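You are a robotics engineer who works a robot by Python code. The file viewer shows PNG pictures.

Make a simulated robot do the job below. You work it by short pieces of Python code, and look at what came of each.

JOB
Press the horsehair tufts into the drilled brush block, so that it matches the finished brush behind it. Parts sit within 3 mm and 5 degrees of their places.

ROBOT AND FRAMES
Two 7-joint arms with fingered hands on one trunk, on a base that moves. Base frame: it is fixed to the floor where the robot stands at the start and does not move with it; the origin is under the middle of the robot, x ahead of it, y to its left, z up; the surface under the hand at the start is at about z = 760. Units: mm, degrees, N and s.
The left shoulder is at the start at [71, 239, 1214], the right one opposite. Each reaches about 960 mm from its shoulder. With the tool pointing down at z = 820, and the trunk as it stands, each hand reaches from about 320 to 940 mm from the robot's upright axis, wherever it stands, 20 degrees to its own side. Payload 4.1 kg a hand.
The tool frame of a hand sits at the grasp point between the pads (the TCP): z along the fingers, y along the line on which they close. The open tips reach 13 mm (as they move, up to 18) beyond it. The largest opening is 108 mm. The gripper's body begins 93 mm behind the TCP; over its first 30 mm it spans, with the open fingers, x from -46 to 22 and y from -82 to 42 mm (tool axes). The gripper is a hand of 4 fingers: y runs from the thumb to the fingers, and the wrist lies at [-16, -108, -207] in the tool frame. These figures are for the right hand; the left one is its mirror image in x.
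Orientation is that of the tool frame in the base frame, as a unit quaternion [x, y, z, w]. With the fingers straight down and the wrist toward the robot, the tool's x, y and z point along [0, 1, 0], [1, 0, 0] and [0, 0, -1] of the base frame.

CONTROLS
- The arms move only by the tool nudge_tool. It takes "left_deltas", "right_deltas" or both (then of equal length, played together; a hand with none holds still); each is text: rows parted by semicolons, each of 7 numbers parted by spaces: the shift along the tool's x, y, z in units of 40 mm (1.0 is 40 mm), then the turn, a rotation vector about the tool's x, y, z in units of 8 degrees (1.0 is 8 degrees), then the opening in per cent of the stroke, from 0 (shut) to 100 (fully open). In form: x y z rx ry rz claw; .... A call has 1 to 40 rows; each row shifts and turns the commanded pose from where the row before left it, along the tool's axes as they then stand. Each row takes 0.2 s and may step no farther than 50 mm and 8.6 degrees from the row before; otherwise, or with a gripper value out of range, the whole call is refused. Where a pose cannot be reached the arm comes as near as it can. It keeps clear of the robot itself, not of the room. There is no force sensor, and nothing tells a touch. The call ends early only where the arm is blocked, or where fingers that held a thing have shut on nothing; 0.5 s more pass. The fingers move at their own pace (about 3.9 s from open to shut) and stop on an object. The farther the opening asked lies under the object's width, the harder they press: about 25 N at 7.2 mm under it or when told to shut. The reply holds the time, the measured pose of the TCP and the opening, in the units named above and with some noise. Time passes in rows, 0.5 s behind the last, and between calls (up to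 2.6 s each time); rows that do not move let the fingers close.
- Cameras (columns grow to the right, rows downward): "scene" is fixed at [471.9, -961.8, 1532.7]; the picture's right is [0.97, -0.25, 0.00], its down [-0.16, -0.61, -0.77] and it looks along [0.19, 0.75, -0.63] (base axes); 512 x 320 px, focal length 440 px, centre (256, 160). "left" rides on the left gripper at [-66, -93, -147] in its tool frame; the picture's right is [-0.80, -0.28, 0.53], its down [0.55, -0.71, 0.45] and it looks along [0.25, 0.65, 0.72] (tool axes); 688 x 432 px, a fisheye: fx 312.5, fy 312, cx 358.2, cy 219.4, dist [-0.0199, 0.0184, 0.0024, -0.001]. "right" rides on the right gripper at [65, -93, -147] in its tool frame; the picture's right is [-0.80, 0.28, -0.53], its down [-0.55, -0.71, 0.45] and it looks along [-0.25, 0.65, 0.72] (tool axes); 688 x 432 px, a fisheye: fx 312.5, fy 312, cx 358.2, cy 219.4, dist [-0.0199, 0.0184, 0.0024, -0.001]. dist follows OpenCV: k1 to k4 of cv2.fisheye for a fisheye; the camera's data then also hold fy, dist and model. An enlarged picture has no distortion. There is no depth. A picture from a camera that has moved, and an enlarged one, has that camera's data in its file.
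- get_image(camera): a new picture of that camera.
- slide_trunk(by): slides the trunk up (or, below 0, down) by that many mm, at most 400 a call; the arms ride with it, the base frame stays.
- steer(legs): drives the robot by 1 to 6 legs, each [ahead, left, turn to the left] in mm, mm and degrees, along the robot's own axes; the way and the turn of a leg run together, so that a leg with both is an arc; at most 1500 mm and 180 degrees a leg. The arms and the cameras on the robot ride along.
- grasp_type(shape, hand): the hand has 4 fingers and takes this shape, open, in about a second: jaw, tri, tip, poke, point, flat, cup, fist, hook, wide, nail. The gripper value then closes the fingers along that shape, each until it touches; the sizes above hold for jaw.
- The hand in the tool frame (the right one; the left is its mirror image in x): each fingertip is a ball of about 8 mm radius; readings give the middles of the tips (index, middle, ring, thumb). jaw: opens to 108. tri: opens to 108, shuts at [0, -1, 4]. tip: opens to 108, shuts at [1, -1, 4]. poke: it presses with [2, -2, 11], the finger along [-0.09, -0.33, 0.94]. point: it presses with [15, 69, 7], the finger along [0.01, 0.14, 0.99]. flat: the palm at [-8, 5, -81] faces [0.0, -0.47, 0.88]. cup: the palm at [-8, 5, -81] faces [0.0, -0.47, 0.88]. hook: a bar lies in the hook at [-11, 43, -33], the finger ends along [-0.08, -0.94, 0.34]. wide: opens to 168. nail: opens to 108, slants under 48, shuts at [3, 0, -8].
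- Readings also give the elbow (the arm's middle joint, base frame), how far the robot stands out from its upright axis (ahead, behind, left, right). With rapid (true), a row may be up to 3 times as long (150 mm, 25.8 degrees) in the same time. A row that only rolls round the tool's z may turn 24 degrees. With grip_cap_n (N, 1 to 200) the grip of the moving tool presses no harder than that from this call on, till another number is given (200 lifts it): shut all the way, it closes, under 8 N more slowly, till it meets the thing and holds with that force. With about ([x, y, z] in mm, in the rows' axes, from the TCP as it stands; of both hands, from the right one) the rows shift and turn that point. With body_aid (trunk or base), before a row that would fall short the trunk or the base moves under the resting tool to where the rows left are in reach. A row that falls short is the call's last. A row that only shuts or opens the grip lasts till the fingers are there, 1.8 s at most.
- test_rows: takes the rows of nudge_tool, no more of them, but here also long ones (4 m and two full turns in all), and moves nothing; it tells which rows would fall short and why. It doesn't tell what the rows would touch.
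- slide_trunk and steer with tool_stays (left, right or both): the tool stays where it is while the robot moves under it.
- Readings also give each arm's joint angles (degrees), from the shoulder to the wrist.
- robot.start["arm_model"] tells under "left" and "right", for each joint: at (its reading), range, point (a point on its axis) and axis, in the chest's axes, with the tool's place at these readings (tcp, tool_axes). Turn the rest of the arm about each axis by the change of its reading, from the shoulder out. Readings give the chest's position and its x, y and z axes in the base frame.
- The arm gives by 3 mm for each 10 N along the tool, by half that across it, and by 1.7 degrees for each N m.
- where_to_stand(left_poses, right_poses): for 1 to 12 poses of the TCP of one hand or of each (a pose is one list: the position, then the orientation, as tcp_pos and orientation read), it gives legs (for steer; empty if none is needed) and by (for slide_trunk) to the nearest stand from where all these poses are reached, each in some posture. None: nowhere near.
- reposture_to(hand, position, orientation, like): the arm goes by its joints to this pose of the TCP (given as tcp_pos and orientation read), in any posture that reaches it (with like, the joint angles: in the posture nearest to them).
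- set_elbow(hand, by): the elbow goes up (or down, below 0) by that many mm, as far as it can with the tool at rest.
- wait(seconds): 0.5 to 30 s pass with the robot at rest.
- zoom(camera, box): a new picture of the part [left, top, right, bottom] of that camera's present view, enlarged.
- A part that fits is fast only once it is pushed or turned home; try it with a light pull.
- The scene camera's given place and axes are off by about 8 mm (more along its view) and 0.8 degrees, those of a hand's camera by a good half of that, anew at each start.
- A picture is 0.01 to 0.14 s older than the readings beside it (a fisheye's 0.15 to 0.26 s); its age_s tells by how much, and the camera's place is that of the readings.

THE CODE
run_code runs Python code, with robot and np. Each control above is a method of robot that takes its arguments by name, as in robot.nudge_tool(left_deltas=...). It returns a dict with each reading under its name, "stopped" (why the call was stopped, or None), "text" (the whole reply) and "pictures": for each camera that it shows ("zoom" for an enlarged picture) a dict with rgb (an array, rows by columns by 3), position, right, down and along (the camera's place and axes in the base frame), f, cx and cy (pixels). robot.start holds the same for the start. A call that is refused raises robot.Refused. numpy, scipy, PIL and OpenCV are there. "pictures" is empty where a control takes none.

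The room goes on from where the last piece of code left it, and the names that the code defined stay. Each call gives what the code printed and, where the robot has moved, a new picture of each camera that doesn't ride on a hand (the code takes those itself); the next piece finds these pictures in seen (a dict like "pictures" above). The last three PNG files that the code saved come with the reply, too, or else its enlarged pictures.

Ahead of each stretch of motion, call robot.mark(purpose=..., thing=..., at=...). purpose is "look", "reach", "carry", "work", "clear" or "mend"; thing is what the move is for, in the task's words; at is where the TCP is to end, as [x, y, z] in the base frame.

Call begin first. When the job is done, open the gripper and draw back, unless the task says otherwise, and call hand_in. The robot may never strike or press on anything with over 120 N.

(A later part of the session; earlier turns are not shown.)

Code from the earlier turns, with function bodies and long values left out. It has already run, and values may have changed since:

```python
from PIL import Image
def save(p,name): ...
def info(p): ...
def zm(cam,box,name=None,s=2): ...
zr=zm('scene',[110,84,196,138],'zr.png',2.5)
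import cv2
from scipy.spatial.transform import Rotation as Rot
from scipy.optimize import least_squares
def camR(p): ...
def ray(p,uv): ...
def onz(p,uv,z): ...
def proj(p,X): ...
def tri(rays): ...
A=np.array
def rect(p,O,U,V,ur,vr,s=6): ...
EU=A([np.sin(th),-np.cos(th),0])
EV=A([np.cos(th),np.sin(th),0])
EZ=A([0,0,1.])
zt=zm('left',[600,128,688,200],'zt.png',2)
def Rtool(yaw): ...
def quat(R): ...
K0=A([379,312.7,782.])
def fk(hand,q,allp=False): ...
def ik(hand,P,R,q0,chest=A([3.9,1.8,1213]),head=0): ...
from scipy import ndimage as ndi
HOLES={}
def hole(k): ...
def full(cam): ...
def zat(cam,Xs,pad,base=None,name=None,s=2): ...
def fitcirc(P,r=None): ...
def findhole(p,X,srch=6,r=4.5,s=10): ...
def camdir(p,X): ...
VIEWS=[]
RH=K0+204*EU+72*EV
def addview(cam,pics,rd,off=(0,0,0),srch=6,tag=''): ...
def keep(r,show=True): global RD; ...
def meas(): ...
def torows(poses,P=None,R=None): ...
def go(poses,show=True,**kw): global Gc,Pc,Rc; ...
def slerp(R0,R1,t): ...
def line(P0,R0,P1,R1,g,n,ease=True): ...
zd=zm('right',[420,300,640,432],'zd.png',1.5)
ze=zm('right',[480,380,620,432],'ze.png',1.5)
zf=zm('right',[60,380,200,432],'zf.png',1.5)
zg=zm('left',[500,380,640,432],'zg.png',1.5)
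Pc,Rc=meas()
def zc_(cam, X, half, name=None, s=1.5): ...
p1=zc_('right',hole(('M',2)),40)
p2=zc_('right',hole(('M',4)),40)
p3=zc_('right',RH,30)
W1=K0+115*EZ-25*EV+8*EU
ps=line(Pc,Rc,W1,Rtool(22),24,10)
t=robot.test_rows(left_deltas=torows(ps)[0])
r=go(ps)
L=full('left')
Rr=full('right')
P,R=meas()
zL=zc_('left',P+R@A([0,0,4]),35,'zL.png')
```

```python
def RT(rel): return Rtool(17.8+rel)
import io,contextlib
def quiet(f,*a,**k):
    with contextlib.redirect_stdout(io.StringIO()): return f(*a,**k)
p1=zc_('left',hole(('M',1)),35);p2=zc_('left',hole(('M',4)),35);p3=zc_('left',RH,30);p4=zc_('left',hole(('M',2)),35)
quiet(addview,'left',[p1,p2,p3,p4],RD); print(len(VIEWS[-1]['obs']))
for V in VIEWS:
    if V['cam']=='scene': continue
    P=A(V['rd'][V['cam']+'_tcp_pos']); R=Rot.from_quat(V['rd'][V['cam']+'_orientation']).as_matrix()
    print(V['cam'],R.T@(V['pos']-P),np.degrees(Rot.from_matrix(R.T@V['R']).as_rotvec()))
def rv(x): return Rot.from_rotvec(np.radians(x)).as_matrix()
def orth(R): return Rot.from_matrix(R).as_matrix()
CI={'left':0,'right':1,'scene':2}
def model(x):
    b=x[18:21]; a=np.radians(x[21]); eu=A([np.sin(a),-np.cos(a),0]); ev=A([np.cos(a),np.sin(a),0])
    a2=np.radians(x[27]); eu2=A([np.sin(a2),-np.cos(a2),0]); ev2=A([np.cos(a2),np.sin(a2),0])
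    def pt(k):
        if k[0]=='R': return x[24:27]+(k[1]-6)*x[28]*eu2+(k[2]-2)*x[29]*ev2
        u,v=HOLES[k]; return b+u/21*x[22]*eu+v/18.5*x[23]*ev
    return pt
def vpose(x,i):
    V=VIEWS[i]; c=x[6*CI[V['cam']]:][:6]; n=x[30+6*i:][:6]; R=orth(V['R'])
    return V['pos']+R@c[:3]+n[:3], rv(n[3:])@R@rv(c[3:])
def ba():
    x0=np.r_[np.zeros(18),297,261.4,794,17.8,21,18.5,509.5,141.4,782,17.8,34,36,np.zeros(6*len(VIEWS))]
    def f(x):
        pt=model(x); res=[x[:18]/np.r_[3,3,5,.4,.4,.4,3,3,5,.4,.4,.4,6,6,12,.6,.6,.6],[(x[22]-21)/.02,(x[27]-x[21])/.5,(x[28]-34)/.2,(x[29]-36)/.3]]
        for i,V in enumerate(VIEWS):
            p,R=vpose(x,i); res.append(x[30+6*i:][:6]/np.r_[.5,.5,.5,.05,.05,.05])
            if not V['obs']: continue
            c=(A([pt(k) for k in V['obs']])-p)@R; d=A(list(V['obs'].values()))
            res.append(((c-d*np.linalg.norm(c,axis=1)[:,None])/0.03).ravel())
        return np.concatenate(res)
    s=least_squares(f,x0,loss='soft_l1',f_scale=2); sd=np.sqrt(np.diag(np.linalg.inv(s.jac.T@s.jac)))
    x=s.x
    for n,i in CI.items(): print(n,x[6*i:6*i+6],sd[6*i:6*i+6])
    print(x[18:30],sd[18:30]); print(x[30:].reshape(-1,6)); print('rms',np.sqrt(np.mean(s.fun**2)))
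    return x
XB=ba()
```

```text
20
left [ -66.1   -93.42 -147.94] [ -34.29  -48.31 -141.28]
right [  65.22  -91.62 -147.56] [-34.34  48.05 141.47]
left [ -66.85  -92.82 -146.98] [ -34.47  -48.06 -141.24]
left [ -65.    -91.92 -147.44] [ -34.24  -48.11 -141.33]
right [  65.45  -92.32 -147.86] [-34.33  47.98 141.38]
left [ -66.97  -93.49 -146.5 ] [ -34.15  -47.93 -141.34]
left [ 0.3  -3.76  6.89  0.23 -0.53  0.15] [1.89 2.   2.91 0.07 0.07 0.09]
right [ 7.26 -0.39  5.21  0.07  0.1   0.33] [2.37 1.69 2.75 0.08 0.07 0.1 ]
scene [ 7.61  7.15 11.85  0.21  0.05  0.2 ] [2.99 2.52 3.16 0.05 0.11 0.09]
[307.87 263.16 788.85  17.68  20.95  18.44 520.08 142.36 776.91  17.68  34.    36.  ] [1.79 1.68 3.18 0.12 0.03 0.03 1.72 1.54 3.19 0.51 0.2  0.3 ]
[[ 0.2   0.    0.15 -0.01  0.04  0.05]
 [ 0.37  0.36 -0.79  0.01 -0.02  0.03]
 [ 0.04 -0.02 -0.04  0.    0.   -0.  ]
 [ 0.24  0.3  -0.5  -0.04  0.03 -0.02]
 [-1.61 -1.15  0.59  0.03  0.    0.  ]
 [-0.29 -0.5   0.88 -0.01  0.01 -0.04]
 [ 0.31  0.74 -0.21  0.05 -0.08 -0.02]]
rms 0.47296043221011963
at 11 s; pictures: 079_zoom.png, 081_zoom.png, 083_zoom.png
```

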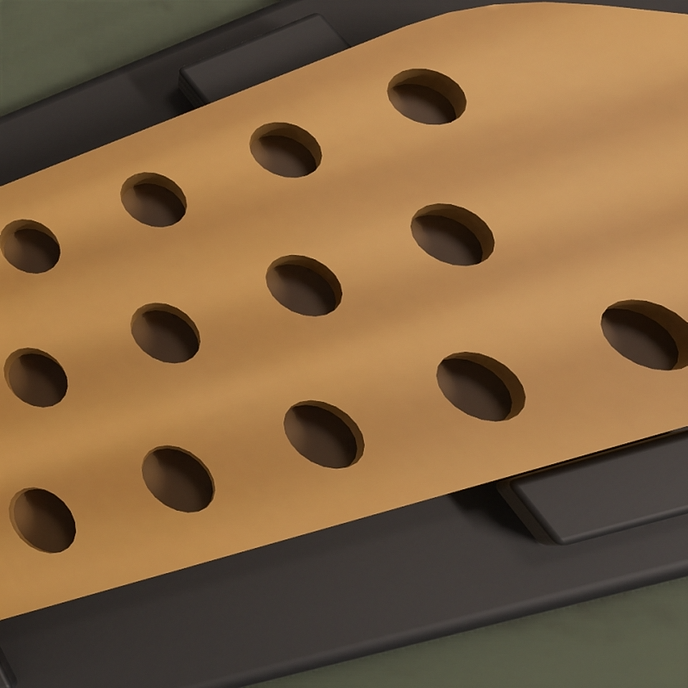

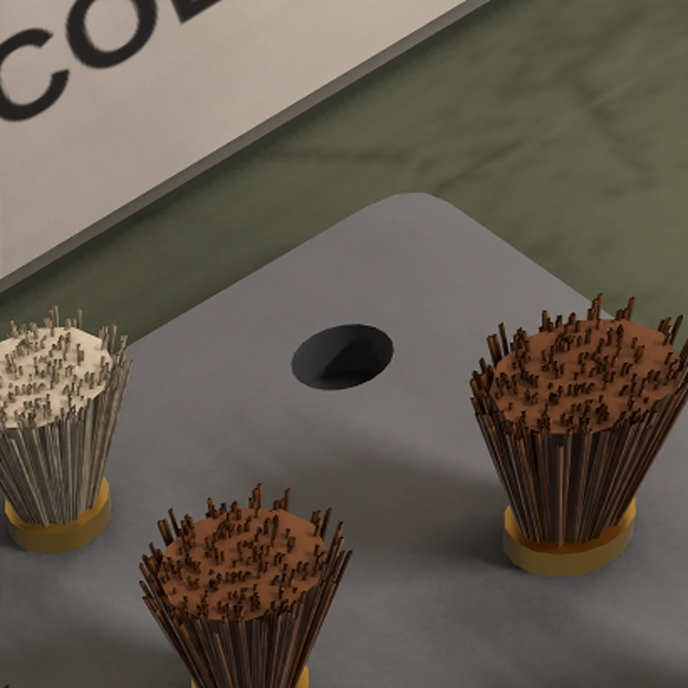

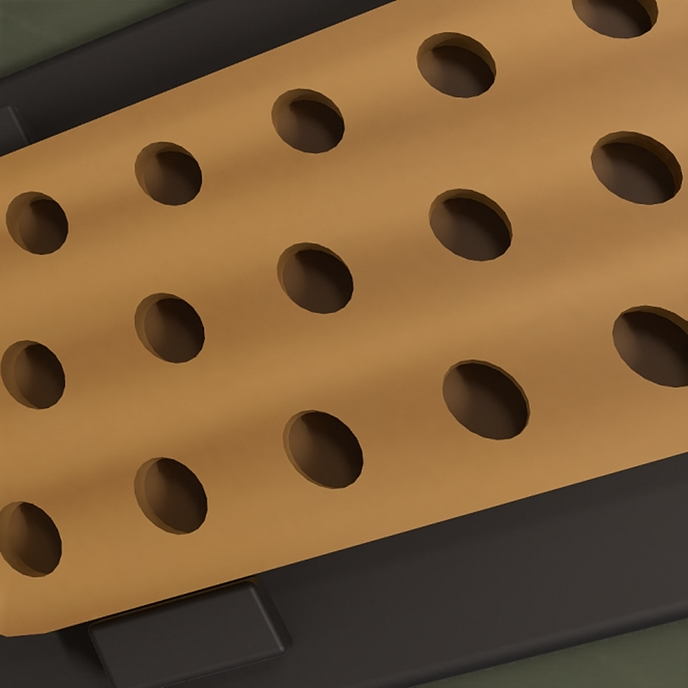

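```python
P,R=meas()
zS=zc_('scene',P+R@A([0,0,-15]),45,'zS.png',2.5); print(info(zS))
tips=A(RD['left_fingertips'])
print(proj(zS,P+tips@R.T)*2.5, proj(zL,P+tips@R.T)*1.5, zL['f'])
print(proj(full('right'),P+tips@R.T))
zRr=zm('right',[0,130,40,230],'zRr.png',1.5); print(info(zRr), proj(zRr,P+tips@R.T)*1.5)
```

```text
{'position': array([ 471.9, -961.8, 1532.7]), 'right': array([ 0.97, -0.25,  0.  ]), 'down': array([-0.16, -0.61, -0.77]), 'along': array([ 0.19,  0.75, -0.63]), 'f': 5001.6, 'cx': 1888.7, 'cy': 1216.4, 'age_s': 0.082}
[[864.62 516.15]
 [493.45  56.05]
 [384.96 -77.62]
 [480.77 609.48]] [[ 445.4   265.32]
 [-126.77  333.46]
 [-477.6   485.4 ]
 [ 586.53  759.51]] 1732.2
[[ -4.31 183.33]
 [-37.53 172.06]
 [-51.76 165.75]
 [-20.25 211.29]]
{'position': array([ 343. ,  -25.8, 1253.4]), 'right': array([ 0.29, -0.8 ,  0.53]), 'down': array([-0.7 , -0.55, -0.45]), 'along': array([ 0.65, -0.25, -0.72]), 'f': 160.4, 'cx': 343.9, 'cy': 343.9, 'age_s': 0.185} [[ -27.29  461.72]
 [-211.85  428.66]
 [-326.78  405.41]
 [ -97.11  502.69]]
at 11 s; pictures: zS.png, zRr.png
```

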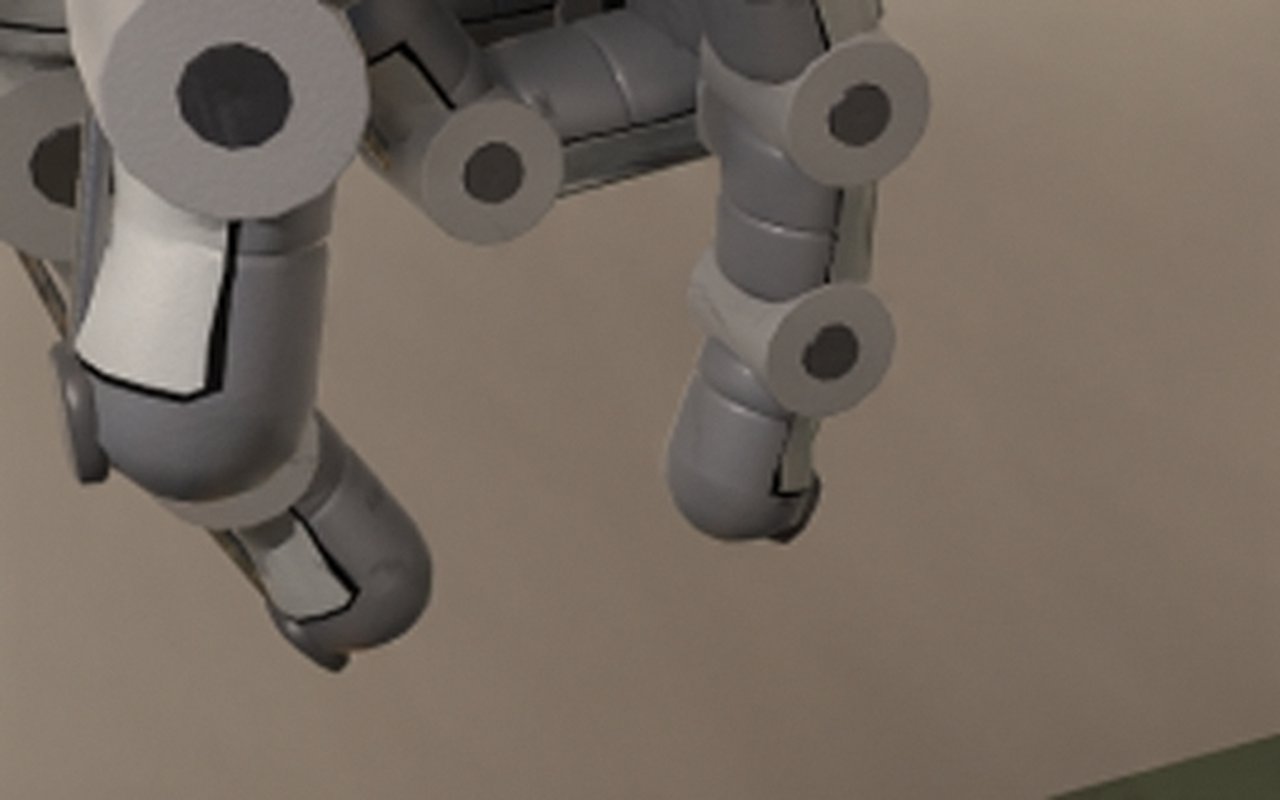

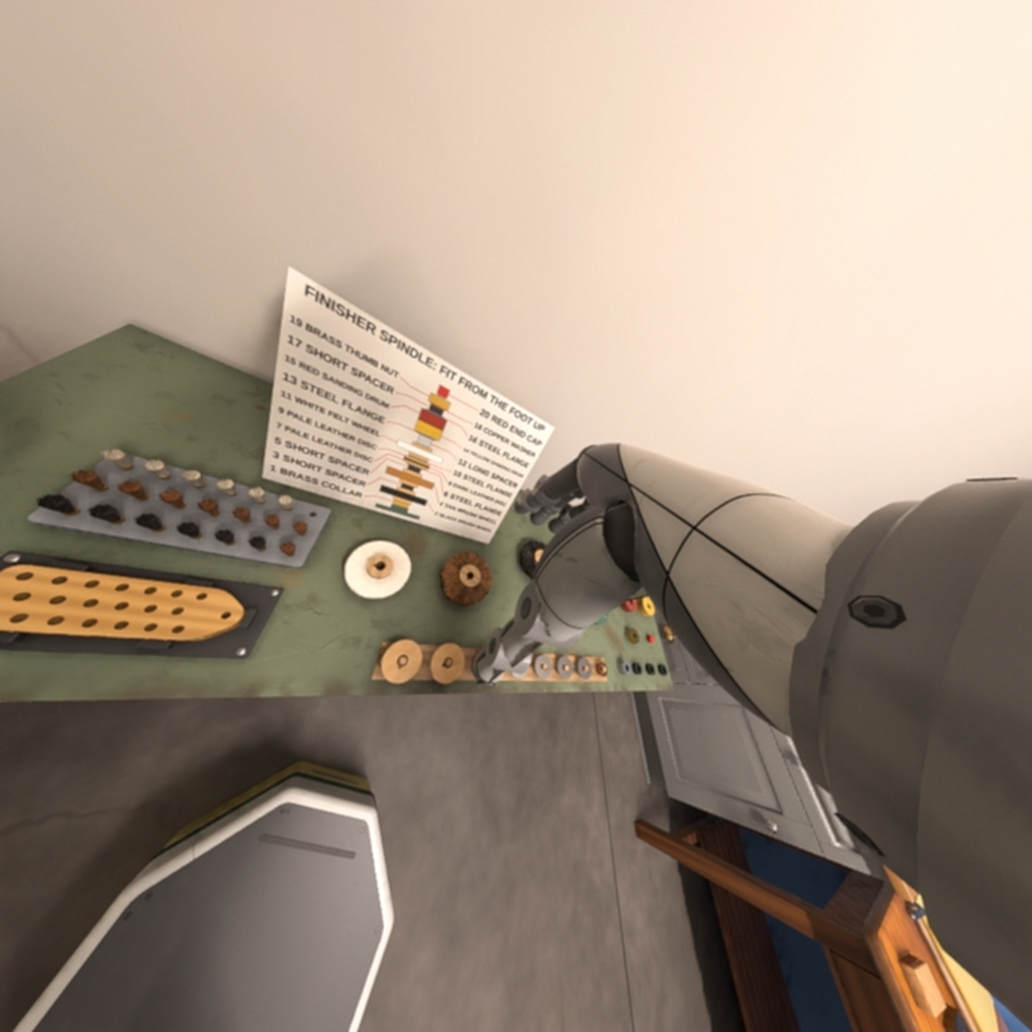

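```python
def pdir(p,uv):
    d=A([(uv[0]-p['cx'])/p['f'],(uv[1]-p['cy'])/p['f'],1]); return d/np.linalg.norm(d)
# nominal mounts from the views
def nominal(cam):
    ts=[];rs=[]
    for V in VIEWS:
        if V['cam']!=cam: continue
        P=A(V['rd'][cam+'_tcp_pos']); R=Rot.from_quat(V['rd'][cam+'_orientation']).as_matrix()
        ts.append(R.T@(V['pos']-P)); rs.append(R.T@V['R'])
    return np.mean(ts,0),Rot.from_matrix(A(rs)).mean().as_matrix()
TN,RN=nominal('left'); print(TN,RN.T)
# (view that sees, left view giving the hand pose, point in tool, direction, sigma)
TIPOBS=[(2,6,A([0,20.8,4.5]),pdir(zS,A([738,470])/2.5),.6),(2,6,A([1,-21.1,3]),pdir(zS,A([358,577])/2.5),.8),
        (6,6,A([0,20.8,4.5]),pdir(zL,A([495,296])/1.5),.6),(6,6,A([1,-21.1,3]),pdir(zL,A([668,815])/1.5),1.2)]
def vpose(x,i):
    V=VIEWS[i]; c=x[6*CI[V['cam']]:][:6]; n=x[33+6*i:][:6]; R=orth(V['R'])
    p,R=V['pos']+R@c[:3]+n[:3], rv(n[3:])@R@rv(c[3:])
    if i in(0,1,3): Q=rv([0,0,x[32]]); p=Q@p+[x[30],x[31],0]; R=Q@R
    return p,R
def tpose(x,i):
    V=VIEWS[i]; n=x[33+6*i:][:6]; R=rv(n[3:])@orth(V['R'])@RN.T
    return V['pos']+n[:3]-R@TN,R
def ba(show=True):
    x0=np.r_[np.zeros(18),308,263,790,17.8,21,18.5,520,142,778,17.8,34,36,0,0,0,np.zeros(6*len(VIEWS))]
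    def f(x):
        pt=model(x); res=[x[:18]/np.r_[3,3,7,.4,.4,.4,3,3,7,.4,.4,.4,6,6,14,.6,.6,.6],[(x[22]-21)/.005,(x[27]-x[21])/.5,(x[28]-34)/.2,(x[29]-36)/.3,x[30]/2,x[31]/2,x[32]/.2]]
        for i,V in enumerate(VIEWS):
            p,R=vpose(x,i); res.append(x[33+6*i:][:6]/np.r_[.5,.5,.5,.05,.05,.05])
            if not V['obs']: continue
            c=(A([pt(k) for k in V['obs']])-p)@R; d=A(list(V['obs'].values()))
            res.append(((c-d*np.linalg.norm(c,axis=1)[:,None])/0.03).ravel())
        for i,j,t,d,sg in TIPOBS:
            p,R=vpose(x,i); P,Rt=tpose(x,j); c=(P+Rt@t-p)@R; res.append((c-d*np.linalg.norm(c))/sg)
        return np.concatenate(res)
    s=least_squares(f,x0,loss='soft_l1',f_scale=2); sd=np.sqrt(np.diag(np.linalg.inv(s.jac.T@s.jac)))
    x=s.x
    if show:
        for n,i in CI.items(): print(n,x[6*i:6*i+6],sd[6*i:6*i+6])
        print(x[18:33]);print(sd[18:33]); print(x[33:].reshape(-1,6)); print('rms',np.sqrt(np.mean(s.fun**2)),s.fun[-3*len(TIPOBS):])
    return x
XB=ba()
def fixp(p,pose):
    q=dict(p); q['position']=pose[0]; q['right'],q['down'],q['along']=pose[1].T; return q
a=fixp(zS,vpose(XB,2)); b=fixp(zL,vpose(XB,6)); P,R=tpose(XB,6); print(P)
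for s_,l_ in [([738,470],[495,296]),([358,577],[668,815]),([830,351],[447,48]),([338,668],[785,935])]:
    X,e=tri([ray(a,A(s_)/2.5),ray(b,A(l_)/1.5)]); print(R.T@(X-P),A(e))
```

```text
[ -66.23  -92.91 -147.21] [[-0.8  -0.28  0.53]
 [ 0.55 -0.71  0.45]
 [ 0.25  0.65  0.72]]
left [-0.82  0.03 10.76  0.3  -0.46  0.26] [0.53 0.61 0.94 0.1  0.09 0.14]
right [ 2.81 -0.25  6.93 -0.02  0.17  0.44] [1.01 1.05 1.07 0.11 0.09 0.14]
scene [ 5.61  9.15 13.98  0.21  0.15  0.29] [3.75 1.25 1.72 0.05 0.15 0.13]
[308.4  267.43 784.1   17.55  21.    18.49 520.86 145.85 772.12  17.55  34.    36.     1.43   0.6    0.04]
[0.85 0.88 0.8  0.18 0.01 0.01 0.93 1.1  0.8  0.53 0.2  0.3  0.91 0.69 0.04]
[[-0.08 -0.2   0.18 -0.02  0.04  0.02]
 [ 0.19  0.09 -0.87 -0.   -0.01  0.01]
 [ 0.03 -0.03 -0.05  0.    0.   -0.  ]
 [-0.03  0.14 -0.35 -0.05  0.04 -0.05]
 [-1.73 -0.75  0.76  0.03 -0.    0.02]
 [-0.14 -0.15  0.92  0.    0.   -0.02]
 [ 2.01  1.09 -0.46  0.06 -0.1  -0.01]]
rms 0.48332846581103495 [ 0.82  0.43  0.35 -0.27 -0.72 -0.24 -0.22  0.76 -0.1  -0.73  1.05 -0.31]
[357.76 297.33 897.33]
[-0.81 20.2   3.48] [0.18 0.18]
[ -0.55 -20.95   2.75] [0.49 0.49]
[ -9.9   29.57 -11.08] [0.13 0.13]
[ -1.32 -26.38  11.82] [0.48 0.48]
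at 11 s; pictures: none, as the robot has not moved
```

```python
th=np.radians(XB[21]); TH=XB[21]; EU=A([np.sin(th),-np.cos(th),0]); EV=A([np.cos(th),np.sin(th),0]); E3=A([EU,EV,EZ])
B0=XB[18:21].copy(); RH=XB[24:27].copy(); K0=RH-204*EU-72*EV
def RT(rel): return Rtool(TH+rel)
def rack(i,j): return RH+(i-6)*34*EU+(j-2)*36*EV
def circ(X,r,ax=EZ,n=48):
    ax=A(ax)/np.linalg.norm(ax); e1=np.cross(ax,[0,1,0.01]); e1/=np.linalg.norm(e1); e2=np.cross(ax,e1)
    a=np.linspace(0,2*np.pi,n)[:,None]; return X+r*(np.cos(a)*e1+np.sin(a)*e2)
def draw(p,curves,s=1.5,gain=1.0,dots=True):
    im=cv2.resize(p['rgb'],None,fx=s,fy=s,interpolation=cv2.INTER_CUBIC)
    if gain!=1: im=(255*(im/255.)**(1/gain)).astype(np.uint8)
    for c,col in curves:
        q=proj(p,c)*s-0.5
        for a in q:
            if np.abs(a).max()<1e4: cv2.circle(im,(int(a[0]*16),int(a[1]*16)),16,col,-1,cv2.LINE_AA,4)
    return im
def out(name,*ims,ax=1):
    m=max(i.shape[1-ax] for i in ims)
    ims=[np.pad(i,[(0,m-i.shape[0]) if ax==1 else (0,0),(0,m-i.shape[1]) if ax==0 else (0,0),(0,0)]) for i in ims]
    Image.fromarray(np.concatenate(ims,ax)).save(name)
G=(0,255,0);RED=(255,0,0);CY=(0,255,255)
def tuftc(X,ax=EZ): return [(circ(X,5.7,ax),G),(circ(X+4*ax,5.7,ax),G),(circ(X+27*ax,7.5,ax),CY)]
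PS=vpose(XB,2); PL=vpose(XB,6); PR=vpose(XB,5)
cs=sum([tuftc(rack(i,j)) for i in range(7) for j in range(3)],[])
ims=[]
for ij in [(0.5,0.4),(0.5,1.6),(5.5,0.4),(3,1.5)]:
    p=fixp(zc_('left',rack(*ij)+18*EZ-A([8,4,0]),38),PL); ims.append(draw(p,cs,1.2,1.4))
out('a.png',*ims[:2]); out('b.png',*ims[2:])
out('c.png',draw(fixp(zr,PS),cs,2.5,1.3))
```

```text
at 11 s; pictures: a.png, b.png, c.png
```

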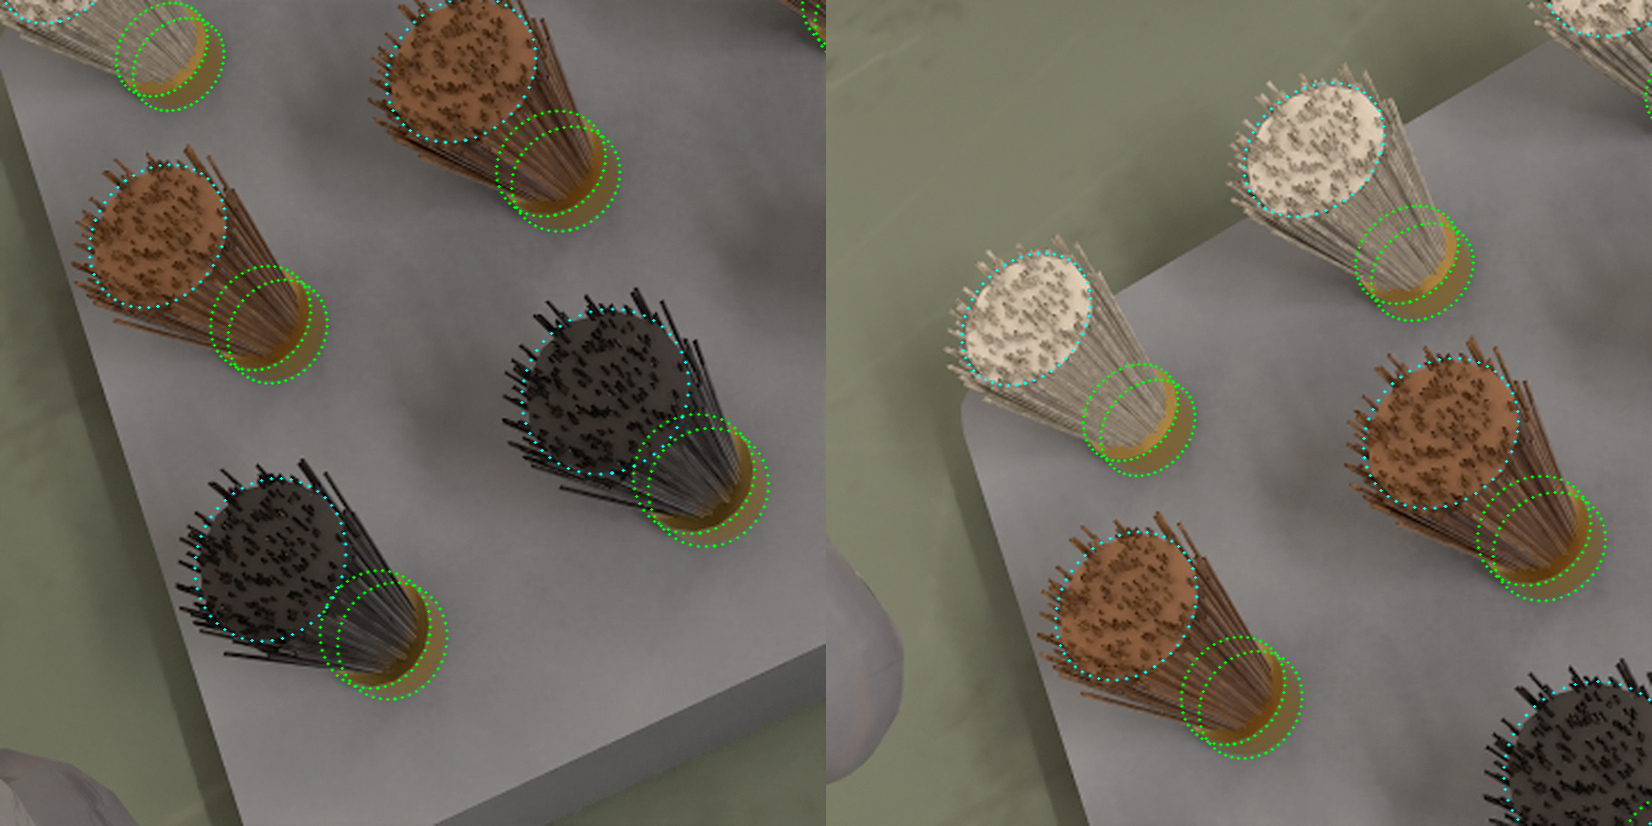

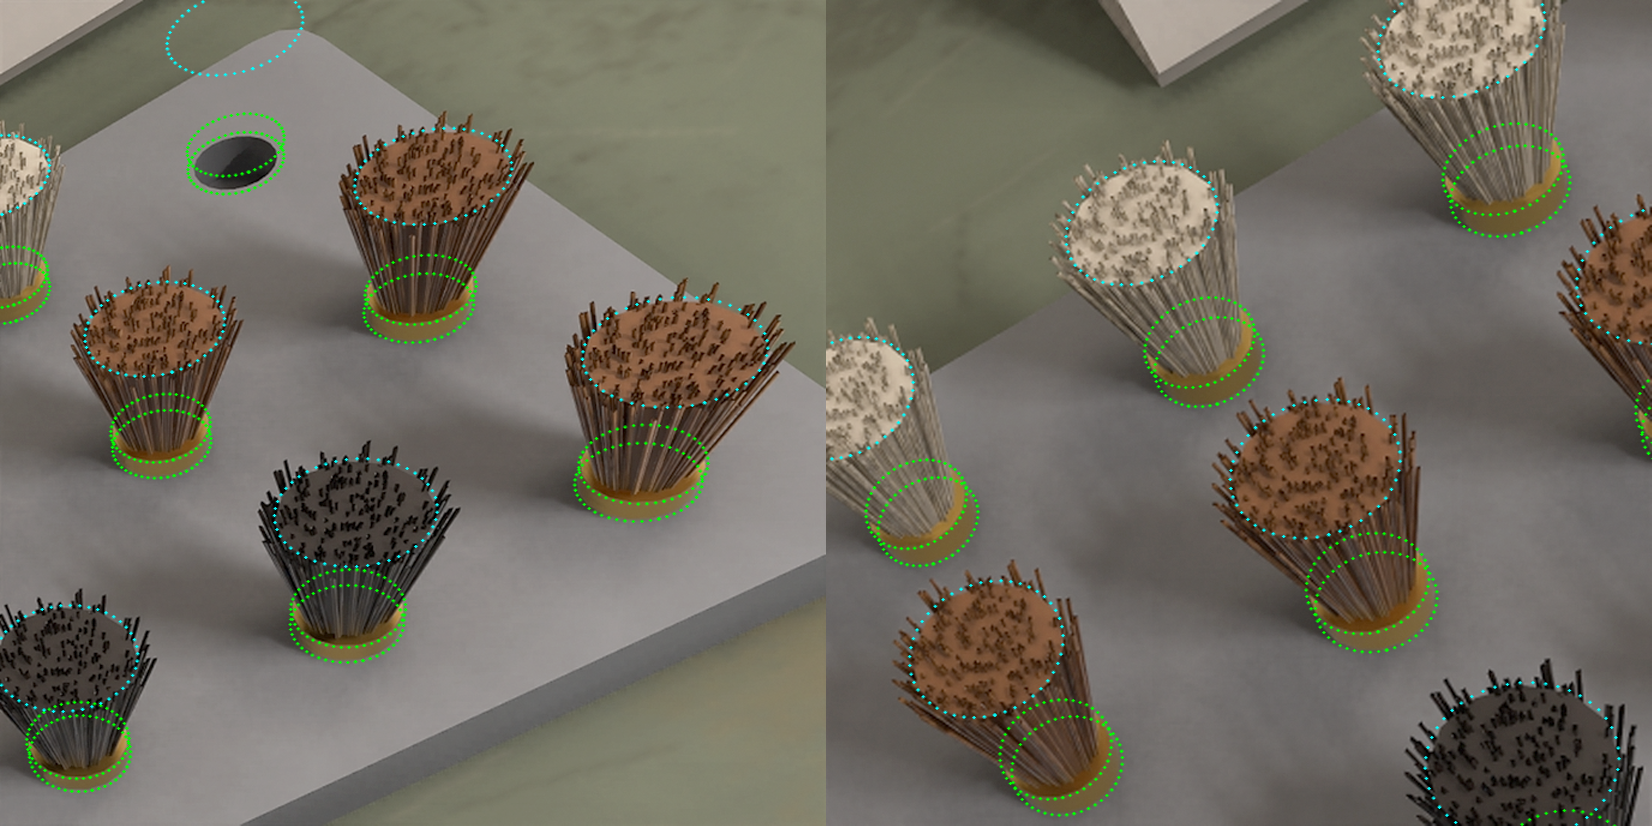

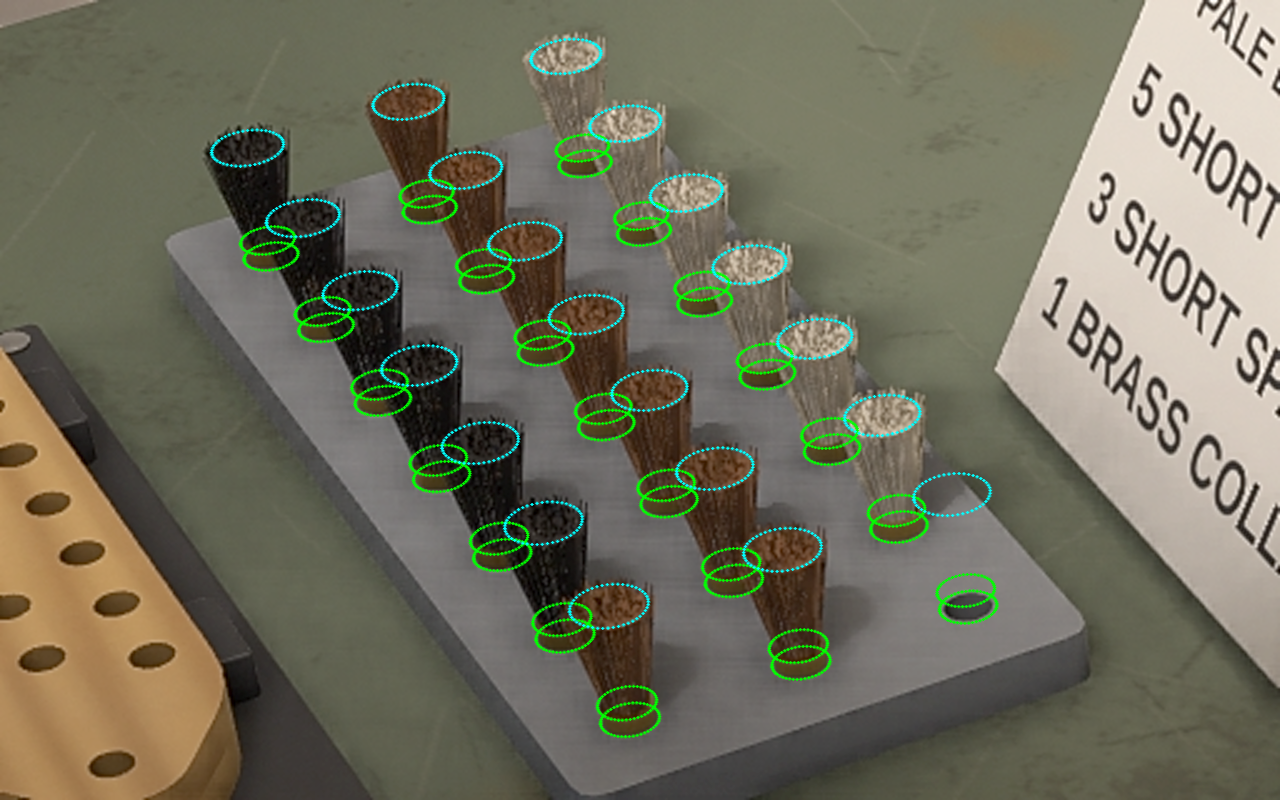

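```python
CAL={c:XB[6*i:6*i+6].copy() for c,i in CI.items()}
TM=TN+RN@CAL['left'][:3]; RM=RN@rv(CAL['left'][3:])   # left camera in tool frame
FILLED=set(); TAKEN={(6,2)}
def mark_pt(k): return rack(k[1],k[2]) if k[0]=='R' else hole(k)
POSE={'scene':PS}; BASEP={}
def corr(cam,p):
    c=CAL[cam]; R=orth(camR(p)); return A(p['position'])+R@c[:3],R@rv(c[3:])
def look(cam,X,half):
    if cam not in BASEP: BASEP[cam]=full(cam)
    base=fixp(BASEP[cam],POSE[cam]); q=proj(base,X)[0]; d=np.linalg.norm(X-base['position']); h=half/d*base['f']; H,W=base['rgb'].shape[:2]
    if not(3<q[0]<W-3 and 3<q[1]<H-3): return None
    hx,hy=(h*1.6,h) if cam=='scene' else (h,h)
    hx=min(hx,q[0],W-q[0]); hy=min(hy,q[1],H-q[1])
    return fixp(zm(cam,[q[0]-hx,q[1]-hy,q[0]+hx,q[1]+hy]),POSE[cam])
LOC=[]
def locate(cam='left',show=True):
    global PT,RTrue
    base=full(cam); BASEP[cam]=base; p0,R0_=corr(cam,base); POSE[cam]=(p0,R0_)
    keys=[k for k in HOLES if k not in FILLED]+[('R',)+ij for ij in sorted(TAKEN)]
    fb=fixp(base,POSE[cam]); obs={}; tried=set()
    def inview(k):
        q=proj(fb,mark_pt(k))[0]; return 10<q[0]<678 and 10<q[1]<422 and np.hypot(q[0]-358,q[1]-219)<(325 if cam=='left' else 335)
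    todo=[k for k in keys if inview(k)]; n=0
    while todo and n<7:
        Xs=A([mark_pt(k) for k in todo]); D=np.linalg.norm(Xs[:,None]-Xs[None],axis=2); i=(D<40).sum(1).argmax()
        c=Xs[D[i]<40].mean(0); tried.add(todo[i]); n+=1
        p=look(cam,c,36)
        if p is not None and p['f']>400:
            for k in keys:
                if k in obs: continue
                q=proj(p,circ(mark_pt(k),7,n=9))
                if q.min()<0 or q.max()>688: continue
                tried.add(k); r0=4.87 if k[0]=='R' else 4.5
                f=findhole(p,mark_pt(k),4.5,r0)
                if f and abs(f[1]-r0)<0.25 and f[2]<0.12: obs[k]=camdir(p,f[0])
        todo=[k for k in todo if k not in tried]
    Xs=A([mark_pt(k) for k in obs]); d=A(list(obs.values()))
    def f(x):
        r=[x[:3]/1.5,x[3:]/0.08]
        if len(obs):
            c=(Xs-p0-x[:3])@(rv(x[3:])@R0_); r.append(((c-d*np.linalg.norm(c,axis=1)[:,None])/0.04).ravel())
        return np.concatenate(r)
    s=least_squares(f,np.zeros(6),loss='soft_l1',f_scale=2); x=s.x
    POSE[cam]=(p0+x[:3],rv(x[3:])@R0_)
    LOC.append(dict(cam=cam,pos=A(base['position']),R=camR(base),obs=obs,rd=RD,x=x,Pc=Pc.copy(),Rc=Rc.copy(),pose=POSE[cam]))
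    if cam=='left':
        RTrue=POSE[cam][1]@RM.T; PT=POSE[cam][0]-RTrue@TM
        if show: print('locate n',len(obs),'rms %.2f'%(np.sqrt(np.mean(s.fun[6:]**2)) if obs else 0),'dx',x,'| true-cmd uvz',E3@(PT-Pc),E3@np.degrees(Rot.from_matrix(RTrue@Rc.T).as_rotvec()),'true-meas',E3@(PT-meas()[0]))
    elif show: print(cam,len(obs),x)
locate()
GC=A([0.,-0.3,3.5])  # pinch centre in tool frame
def tcp_for(X,R): return X-R@GC
def bez(P0,P1,P2,P3,R0,R1,g,n,rf=0.85):
    tt=np.linspace(0,1,200)[:,None]; C=(1-tt)**3*P0+3*(1-tt)**2*tt*P1+3*(1-tt)*tt**2*P2+tt**3*P3
    sl=np.r_[0,np.cumsum(np.linalg.norm(np.diff(C,axis=0),axis=1))]; sl/=sl[-1]
    t0=np.arange(1,n+1)/n; ts=0.8*(0.5-0.5*np.cos(np.pi*t0))+0.2*t0
    tr=np.minimum(t0/rf,1); tr=0.6*(0.5-0.5*np.cos(np.pi*tr))+0.4*tr
    return [(A([np.interp(t,sl,C[:,i]) for i in range(3)]),slerp(R0,R1,u),g) for t,u in zip(ts,tr)]
R1=RT(30); T=tcp_for(rack(0,0)+43*EZ,R1)-(PT-Pc)
ps=bez(Pc,Pc+(T-Pc)*A([.6,.6,.3]),T+20*EZ,T,Rc,R1,24,6)
robot.mark(purpose='reach',thing='black horsehair tuft',at=[float(x) for x in tcp_for(rack(0,0)+21*EZ,R1)])
go(ps); locate()
def tipc():
    cs=[]
    for t in (RD['left_fingertips'][0],RD['left_fingertips'][3]): cs.append(PT+RTrue@A(t))
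    return cs
def views(X,cs=[],half=28,name='a.png',right=False,gain=1.4,balls=True):
    ims=[]; global LP
    LP={}
    for cam in ['left','scene']+(['right'] if right else []):
        p=look(cam,X,half if cam!='scene' else half*1.2)
        if p is None: continue
        LP[cam]=p
        c2=cs+([(circ(t,8,t-p['position'],24),RED) for t in tipc()] if balls else [])
        im=draw(p,c2,1.1 if cam!='scene' else 2.36,gain)
        if cam=='scene': im=im[:,200:-200]
        ims.append(im)
    out(name,*ims)
print('pinch-tuft',E3@(np.mean(tipc(),0)-rack(0,0)))
views(rack(0,0)+30*EZ,tuftc(rack(0,0)))
```

```text
locate n 21 rms 0.38 dx [ 2.04  1.18 -0.43  0.05 -0.09 -0.01] | true-cmd uvz [0.11 0.09 0.31] [-0.05 -0.05  0.14] true-meas [ 0.47  1.7  -1.29]
t 12.7 stop None P [388.7 318.1 818.1] yaw 29.49 tilt [-0.28  0.23] w 25.4
   tips [[0.0, 20.8, 5.0], [9.2, -4.1, -51.8], [27.2, -6.6, -60.5], [1.0, -21.1, 3.0]] q [5.5, 25.5, 3.9, 103.3, -2.0, -84.4, 47.9] chest [-148.8, -205.0, 1259.3]
   meas-cmd [-2.08 -0.85 -0.22] [ 0.23  0.28 -0.26]
locate n 3 rms 0.11 dx [ 0.69 -0.1   2.41  0.01 -0.   -0.04] | true-cmd uvz [-0.46 -1.62  2.73] [-0.01  0.2  -0.13] true-meas [-0.65  0.62  2.95]
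pinch-tuft [-1.09 -1.84 44.92]
at 13 s; pictures: scene, a.png
```

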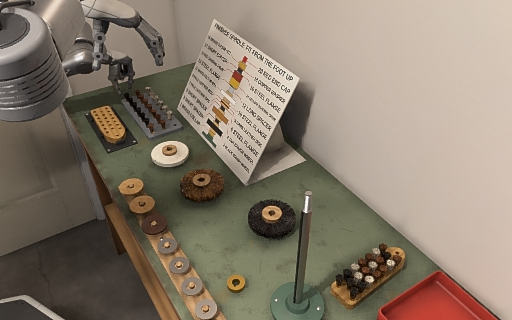

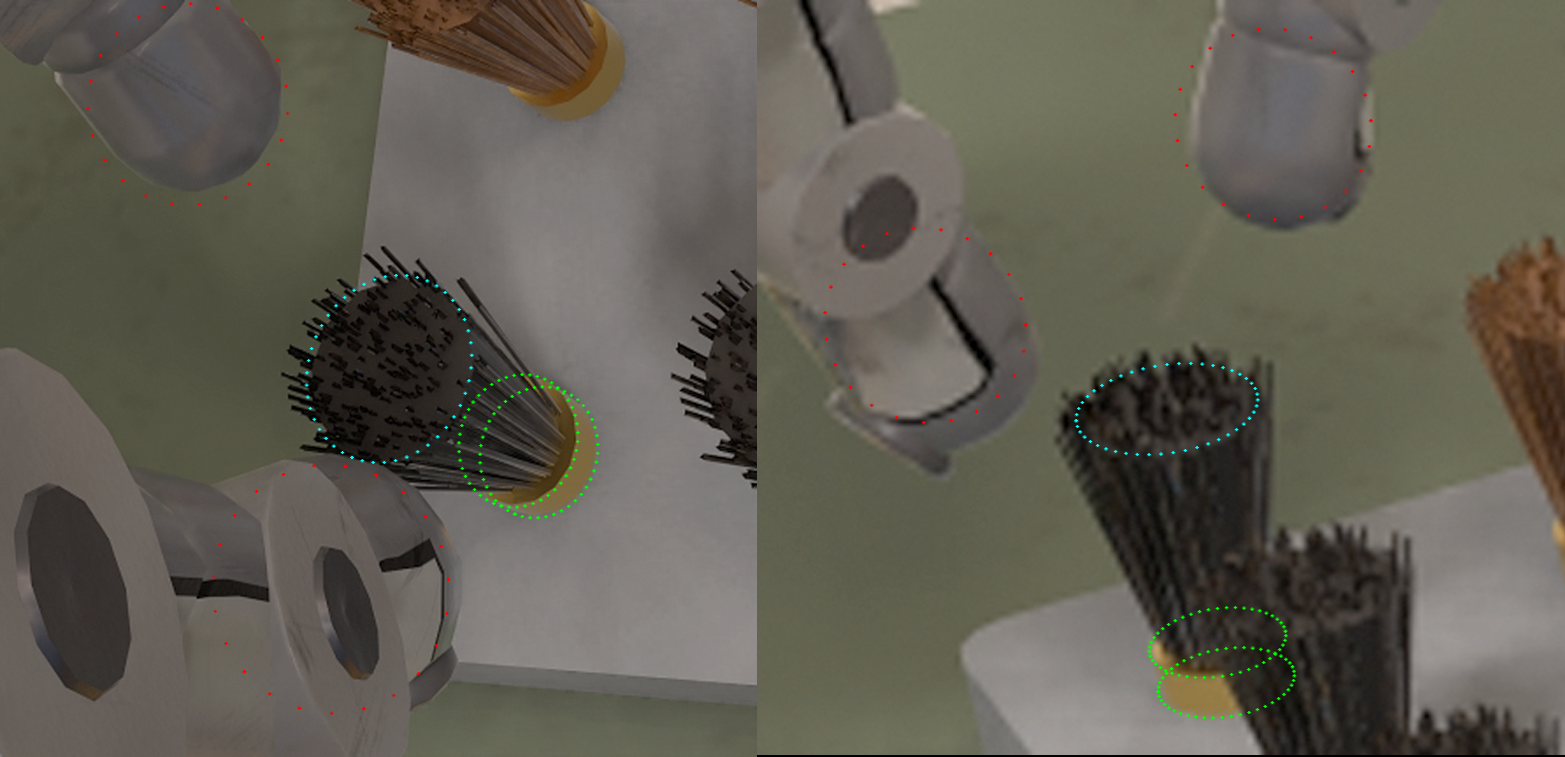

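```python
RC=5.45
def findcollar(p,X,r=RC,s=10,free=False):
    E=12; im=ndi.gaussian_filter(rect(p,X,[1,0,0],[0,1,0],(-E,E),(-E,E),s).astype(float),(1,1,0))
    ch=(im[...,1]-im[...,2])/(im[...,1]+im[...,2]+10)
    d=p['position']-X; a0=np.arctan2(d[1],d[0]); c=A([0.,0.]); c0=E*s
    for w in (3.5,1.3):
        pts=[]; rs=np.arange(r+w,r-w,-0.05)
        for a in a0+np.radians(np.arange(-72,73,4)):
            pr=ndi.map_coordinates(ch,[c0+(c[1]+rs*np.sin(a))*s,c0+(c[0]+rs*np.cos(a))*s],order=1)
            lo=pr[:6].mean(); j=np.argmax(pr>0.14)
            if j<6 or lo>0.08: continue
            hi=pr[j:j+14].max()
            if hi<0.2: continue
            j=np.argmax(pr>(lo+hi)/2); pts.append(c+(rs[j]+.025)*A([np.cos(a),np.sin(a)]))
        if len(pts)<22: return None
        x,res=fitcirc(A(pts)-c,None if (free and w<2) else r) if False else fit2(A(pts),c,None if (free and w<2) else r); c=x[:2]
    if np.sum(np.abs(res)<0.2)<26: return None
    return A(X)+[x[0],x[1],0],x[2],np.std(res[np.abs(res)<0.3])
def fit2(P,c,r):
    if r is None:
        s=least_squares(lambda x:np.hypot(*(P-x[:2]).T)-x[2],[c[0],c[1],5.4],loss='soft_l1',f_scale=0.05); return s.x,s.fun
    s=least_squares(lambda x:np.hypot(*(P-x[:2]).T)-r,c,loss='soft_l1',f_scale=0.05); return np.r_[s.x,r],s.fun
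save(BASEP['left'],'l.png')
for ij in [(0,0),(1,0),(2,0),(1,1),(2,1),(4,0),(4,1),(6,0),(6,1),(5,2),(2,2)]:
    p=look('left',rack(*ij),20); f=findcollar(p,rack(*ij),free=True); f2=findcollar(p,rack(*ij))
    print(ij,None if f is None else (E3@(f[0]-rack(*ij)),round(f[1],2),round(f[2],2)),None if f2 is None else E3@(f2[0]-rack(*ij)))
print(LOC[-1]['obs'].keys())
# same on the earlier, well located view
pp=fixp(p3,PL)
for ij in [(6,1),(5,2)]:
    f=findcollar(pp,rack(*ij),free=True); print(ij,None if f is None else (E3@(f[0]-rack(*ij)),f[1],f[2]))
pp=fixp(zt,vpose(XB,0))
for ij in [(6,1),(5,2),(6,0),(5,0),(4,0),(3,0),(5,1),(4,1)]:
    f=findcollar(pp,rack(*ij),free=True); print(ij,None if f is None else (E3@(f[0]-rack(*ij)),f[1],f[2]))
```

```text
(0, 0) (array([0.06, 0.02, 0.  ]), np.float64(5.32), np.float64(0.05)) [-0.09  0.09  0.  ]
(1, 0) (array([ 0.6 , -0.32,  0.  ]), np.float64(4.74), np.float64(0.12)) [-0.09  0.08  0.  ]
(2, 0) None None
(1, 1) (array([ 0.04, -0.06,  0.  ]), np.float64(5.26), np.float64(0.04)) [-0.09  0.13  0.  ]
(2, 1) None None
(4, 0) None None
(4, 1) (array([-0.2 , -0.23,  0.  ]), np.float64(5.18), np.float64(0.07)) [-0.08  0.06  0.  ]
Traceback (most recent call last):
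  File "code23", line 26, in <module>
    p=look('left',rack(*ij),20); f=findcollar(p,rack(*ij),free=True); f2=findcollar(p,rack(*ij))
                                   ~~~~~~~~~~^^^^^^^^^^^^^^^^^^^^^^^
  File "code23", line 4, in findcollar
    E=12; im=ndi.gaussian_filter(rect(p,X,[1,0,0],[0,1,0],(-E,E),(-E,E),s).astype(float),(1,1,0))
                                 ~~~~^^^^^^^^^^^^^^^^^^^^^^^^^^^^^^^^^^^^^
  File "code5", line 11, in rect
    q=proj(p,X)-0.5
      ~~~~^^^^^
  File "code4", line 19, in proj
    X=np.atleast_2d(X).astype(float); c=(X-p['position'])@np.linalg.inv(camR(p)).T
                                           ~^^^^^^^^^^^^
TypeError: 'NoneType' object is not subscriptable
at 13 s; pictures: l.png
```

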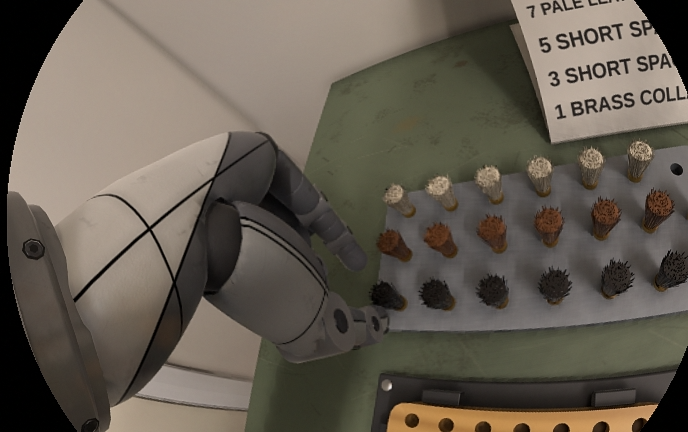

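```python
RC=5.3
findcollar.__defaults__=(RC,10,False)
def sc(uv): return (A(uv)-[757-200,0])/2.36
for s_,l_ in [([881,217],[347,612]),([1283,142],[190,98]),([940,352],[338,585])]:
    X,e=tri([ray(LP['scene'],sc(s_)),ray(LP['left'],A(l_)/1.1)]); print(RTrue.T@(X-PT),A(e),E3@(X-rack(0,0)))
locate('right')
print(proj(fixp(BASEP['right'],POSE['right']),A(tipc())))
for box in ([14,175,60,225],[20,180,50,215]):
    p=fixp(zm('right',box),POSE['right']); print(p['f'],proj(p,A(tipc())))
out('a.png',draw(p,tuftc(rack(0,0))+[(circ(t,8,t-p['position'],24),RED) for t in tipc()],1.5,1.4))
```

```text
[ -7.33 -30.9  -14.59] [0.01 0.01] [ 21.07 -24.59  63.44]
[ 1.   22.9   7.82] [0.36 0.36] [-13.02  17.89  41.14]
[  2.   -19.46   6.71] [0.13 0.13] [  7.22 -19.33  42.19]
right 12 [ 1.48  0.88 -1.77 -0.04  0.11 -0.1 ]
[[ 11.69 191.09]
 [  8.76 215.71]]
1237.9 [[-23.53 280.17]
 [-64.99 455.27]]
1866.6 [[-203.05  264.56]
 [-265.57  528.59]]
at 13 s; pictures: a.png
```

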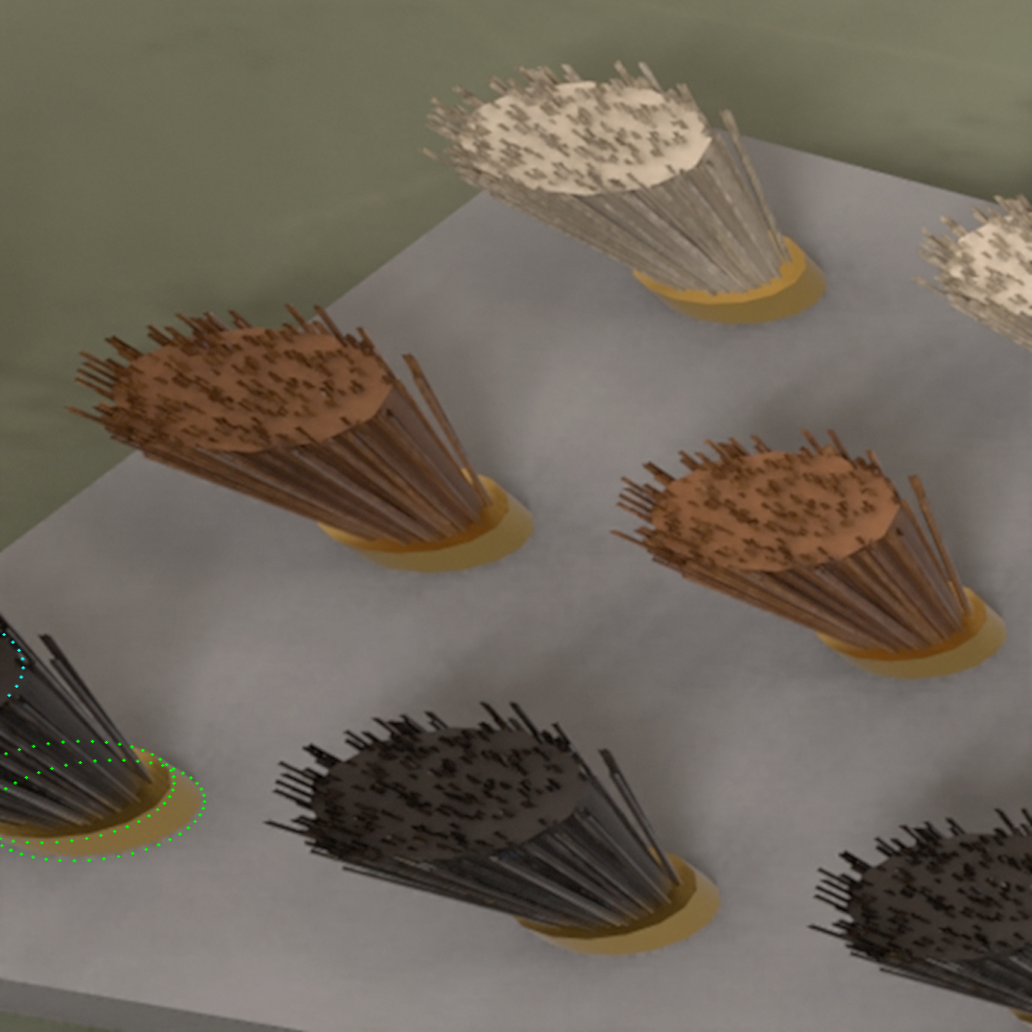

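```python
pa=look('left',PT+RTrue@A([-8,29,-5]),22); pb=look('scene',PT+RTrue@A([-5,0,-5]),36)
pins=[PT+RTrue@A([-9.9,29.57,-11.08])]
out('a.png',draw(pa,[(A(pins),G)],1.5,1.4)); out('b.png',draw(pb,[(A(pins),G)],2.5,1.4))
print(proj(pa,pins)*1.5,proj(pb,pins)*2.5)
ob=dict(LOC[1]['obs']); print(ob.keys())
for ij in [(0,0),(1,0),(1,1),(0,1),(0,2),(1,2),(2,2),(3,2),(4,2),(4,1),(5,2),(5,1)]:
    p=look('left',rack(*ij),20); f=findcollar(p,rack(*ij))
    if f: ob[('R',)+ij]=camdir(p,f[0]); print(ij,E3@(f[0]-rack(*ij)))
VIEWS.append(dict(cam='left',pos=LOC[1]['pos'],R=LOC[1]['R'],obs=ob,rd=RD))
pp=fixp(zr,PS)
for ij in [(6,0),(6,1),(5,2)]:
    f=findcollar(pp,rack(*ij)); print('scene',ij,f and E3@(f[0]-rack(*ij)))
```

```text
[[474.55 427.98]] [[900.73 197.87]]
dict_keys([('F', 0), ('F', 1), ('R', 6, 2)])
(0, 0) [0.08 0.01 0.  ]
(1, 0) [ 0.06 -0.    0.  ]
(1, 1) [ 0.02 -0.02  0.  ]
(0, 1) [0.03 0.02 0.  ]
(0, 2) [-0.02  0.05  0.  ]
(1, 2) [-0.01  0.02  0.  ]
(2, 2) [-0.03 -0.03  0.  ]
(3, 2) [-0.06 -0.03  0.  ]
(4, 2) [-0.1  -0.03  0.  ]
(4, 1) [-0.16 -0.09  0.  ]
(5, 2) [-0.13 -0.04  0.  ]
(5, 1) [-0.22 -0.05  0.  ]
scene (6, 0) [-0.14  0.04  0.  ]
scene (6, 1) [-0.17  0.05  0.  ]
scene (5, 2) [-0.24  0.02  0.  ]
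at 13 s; pictures: a.png, b.png
```

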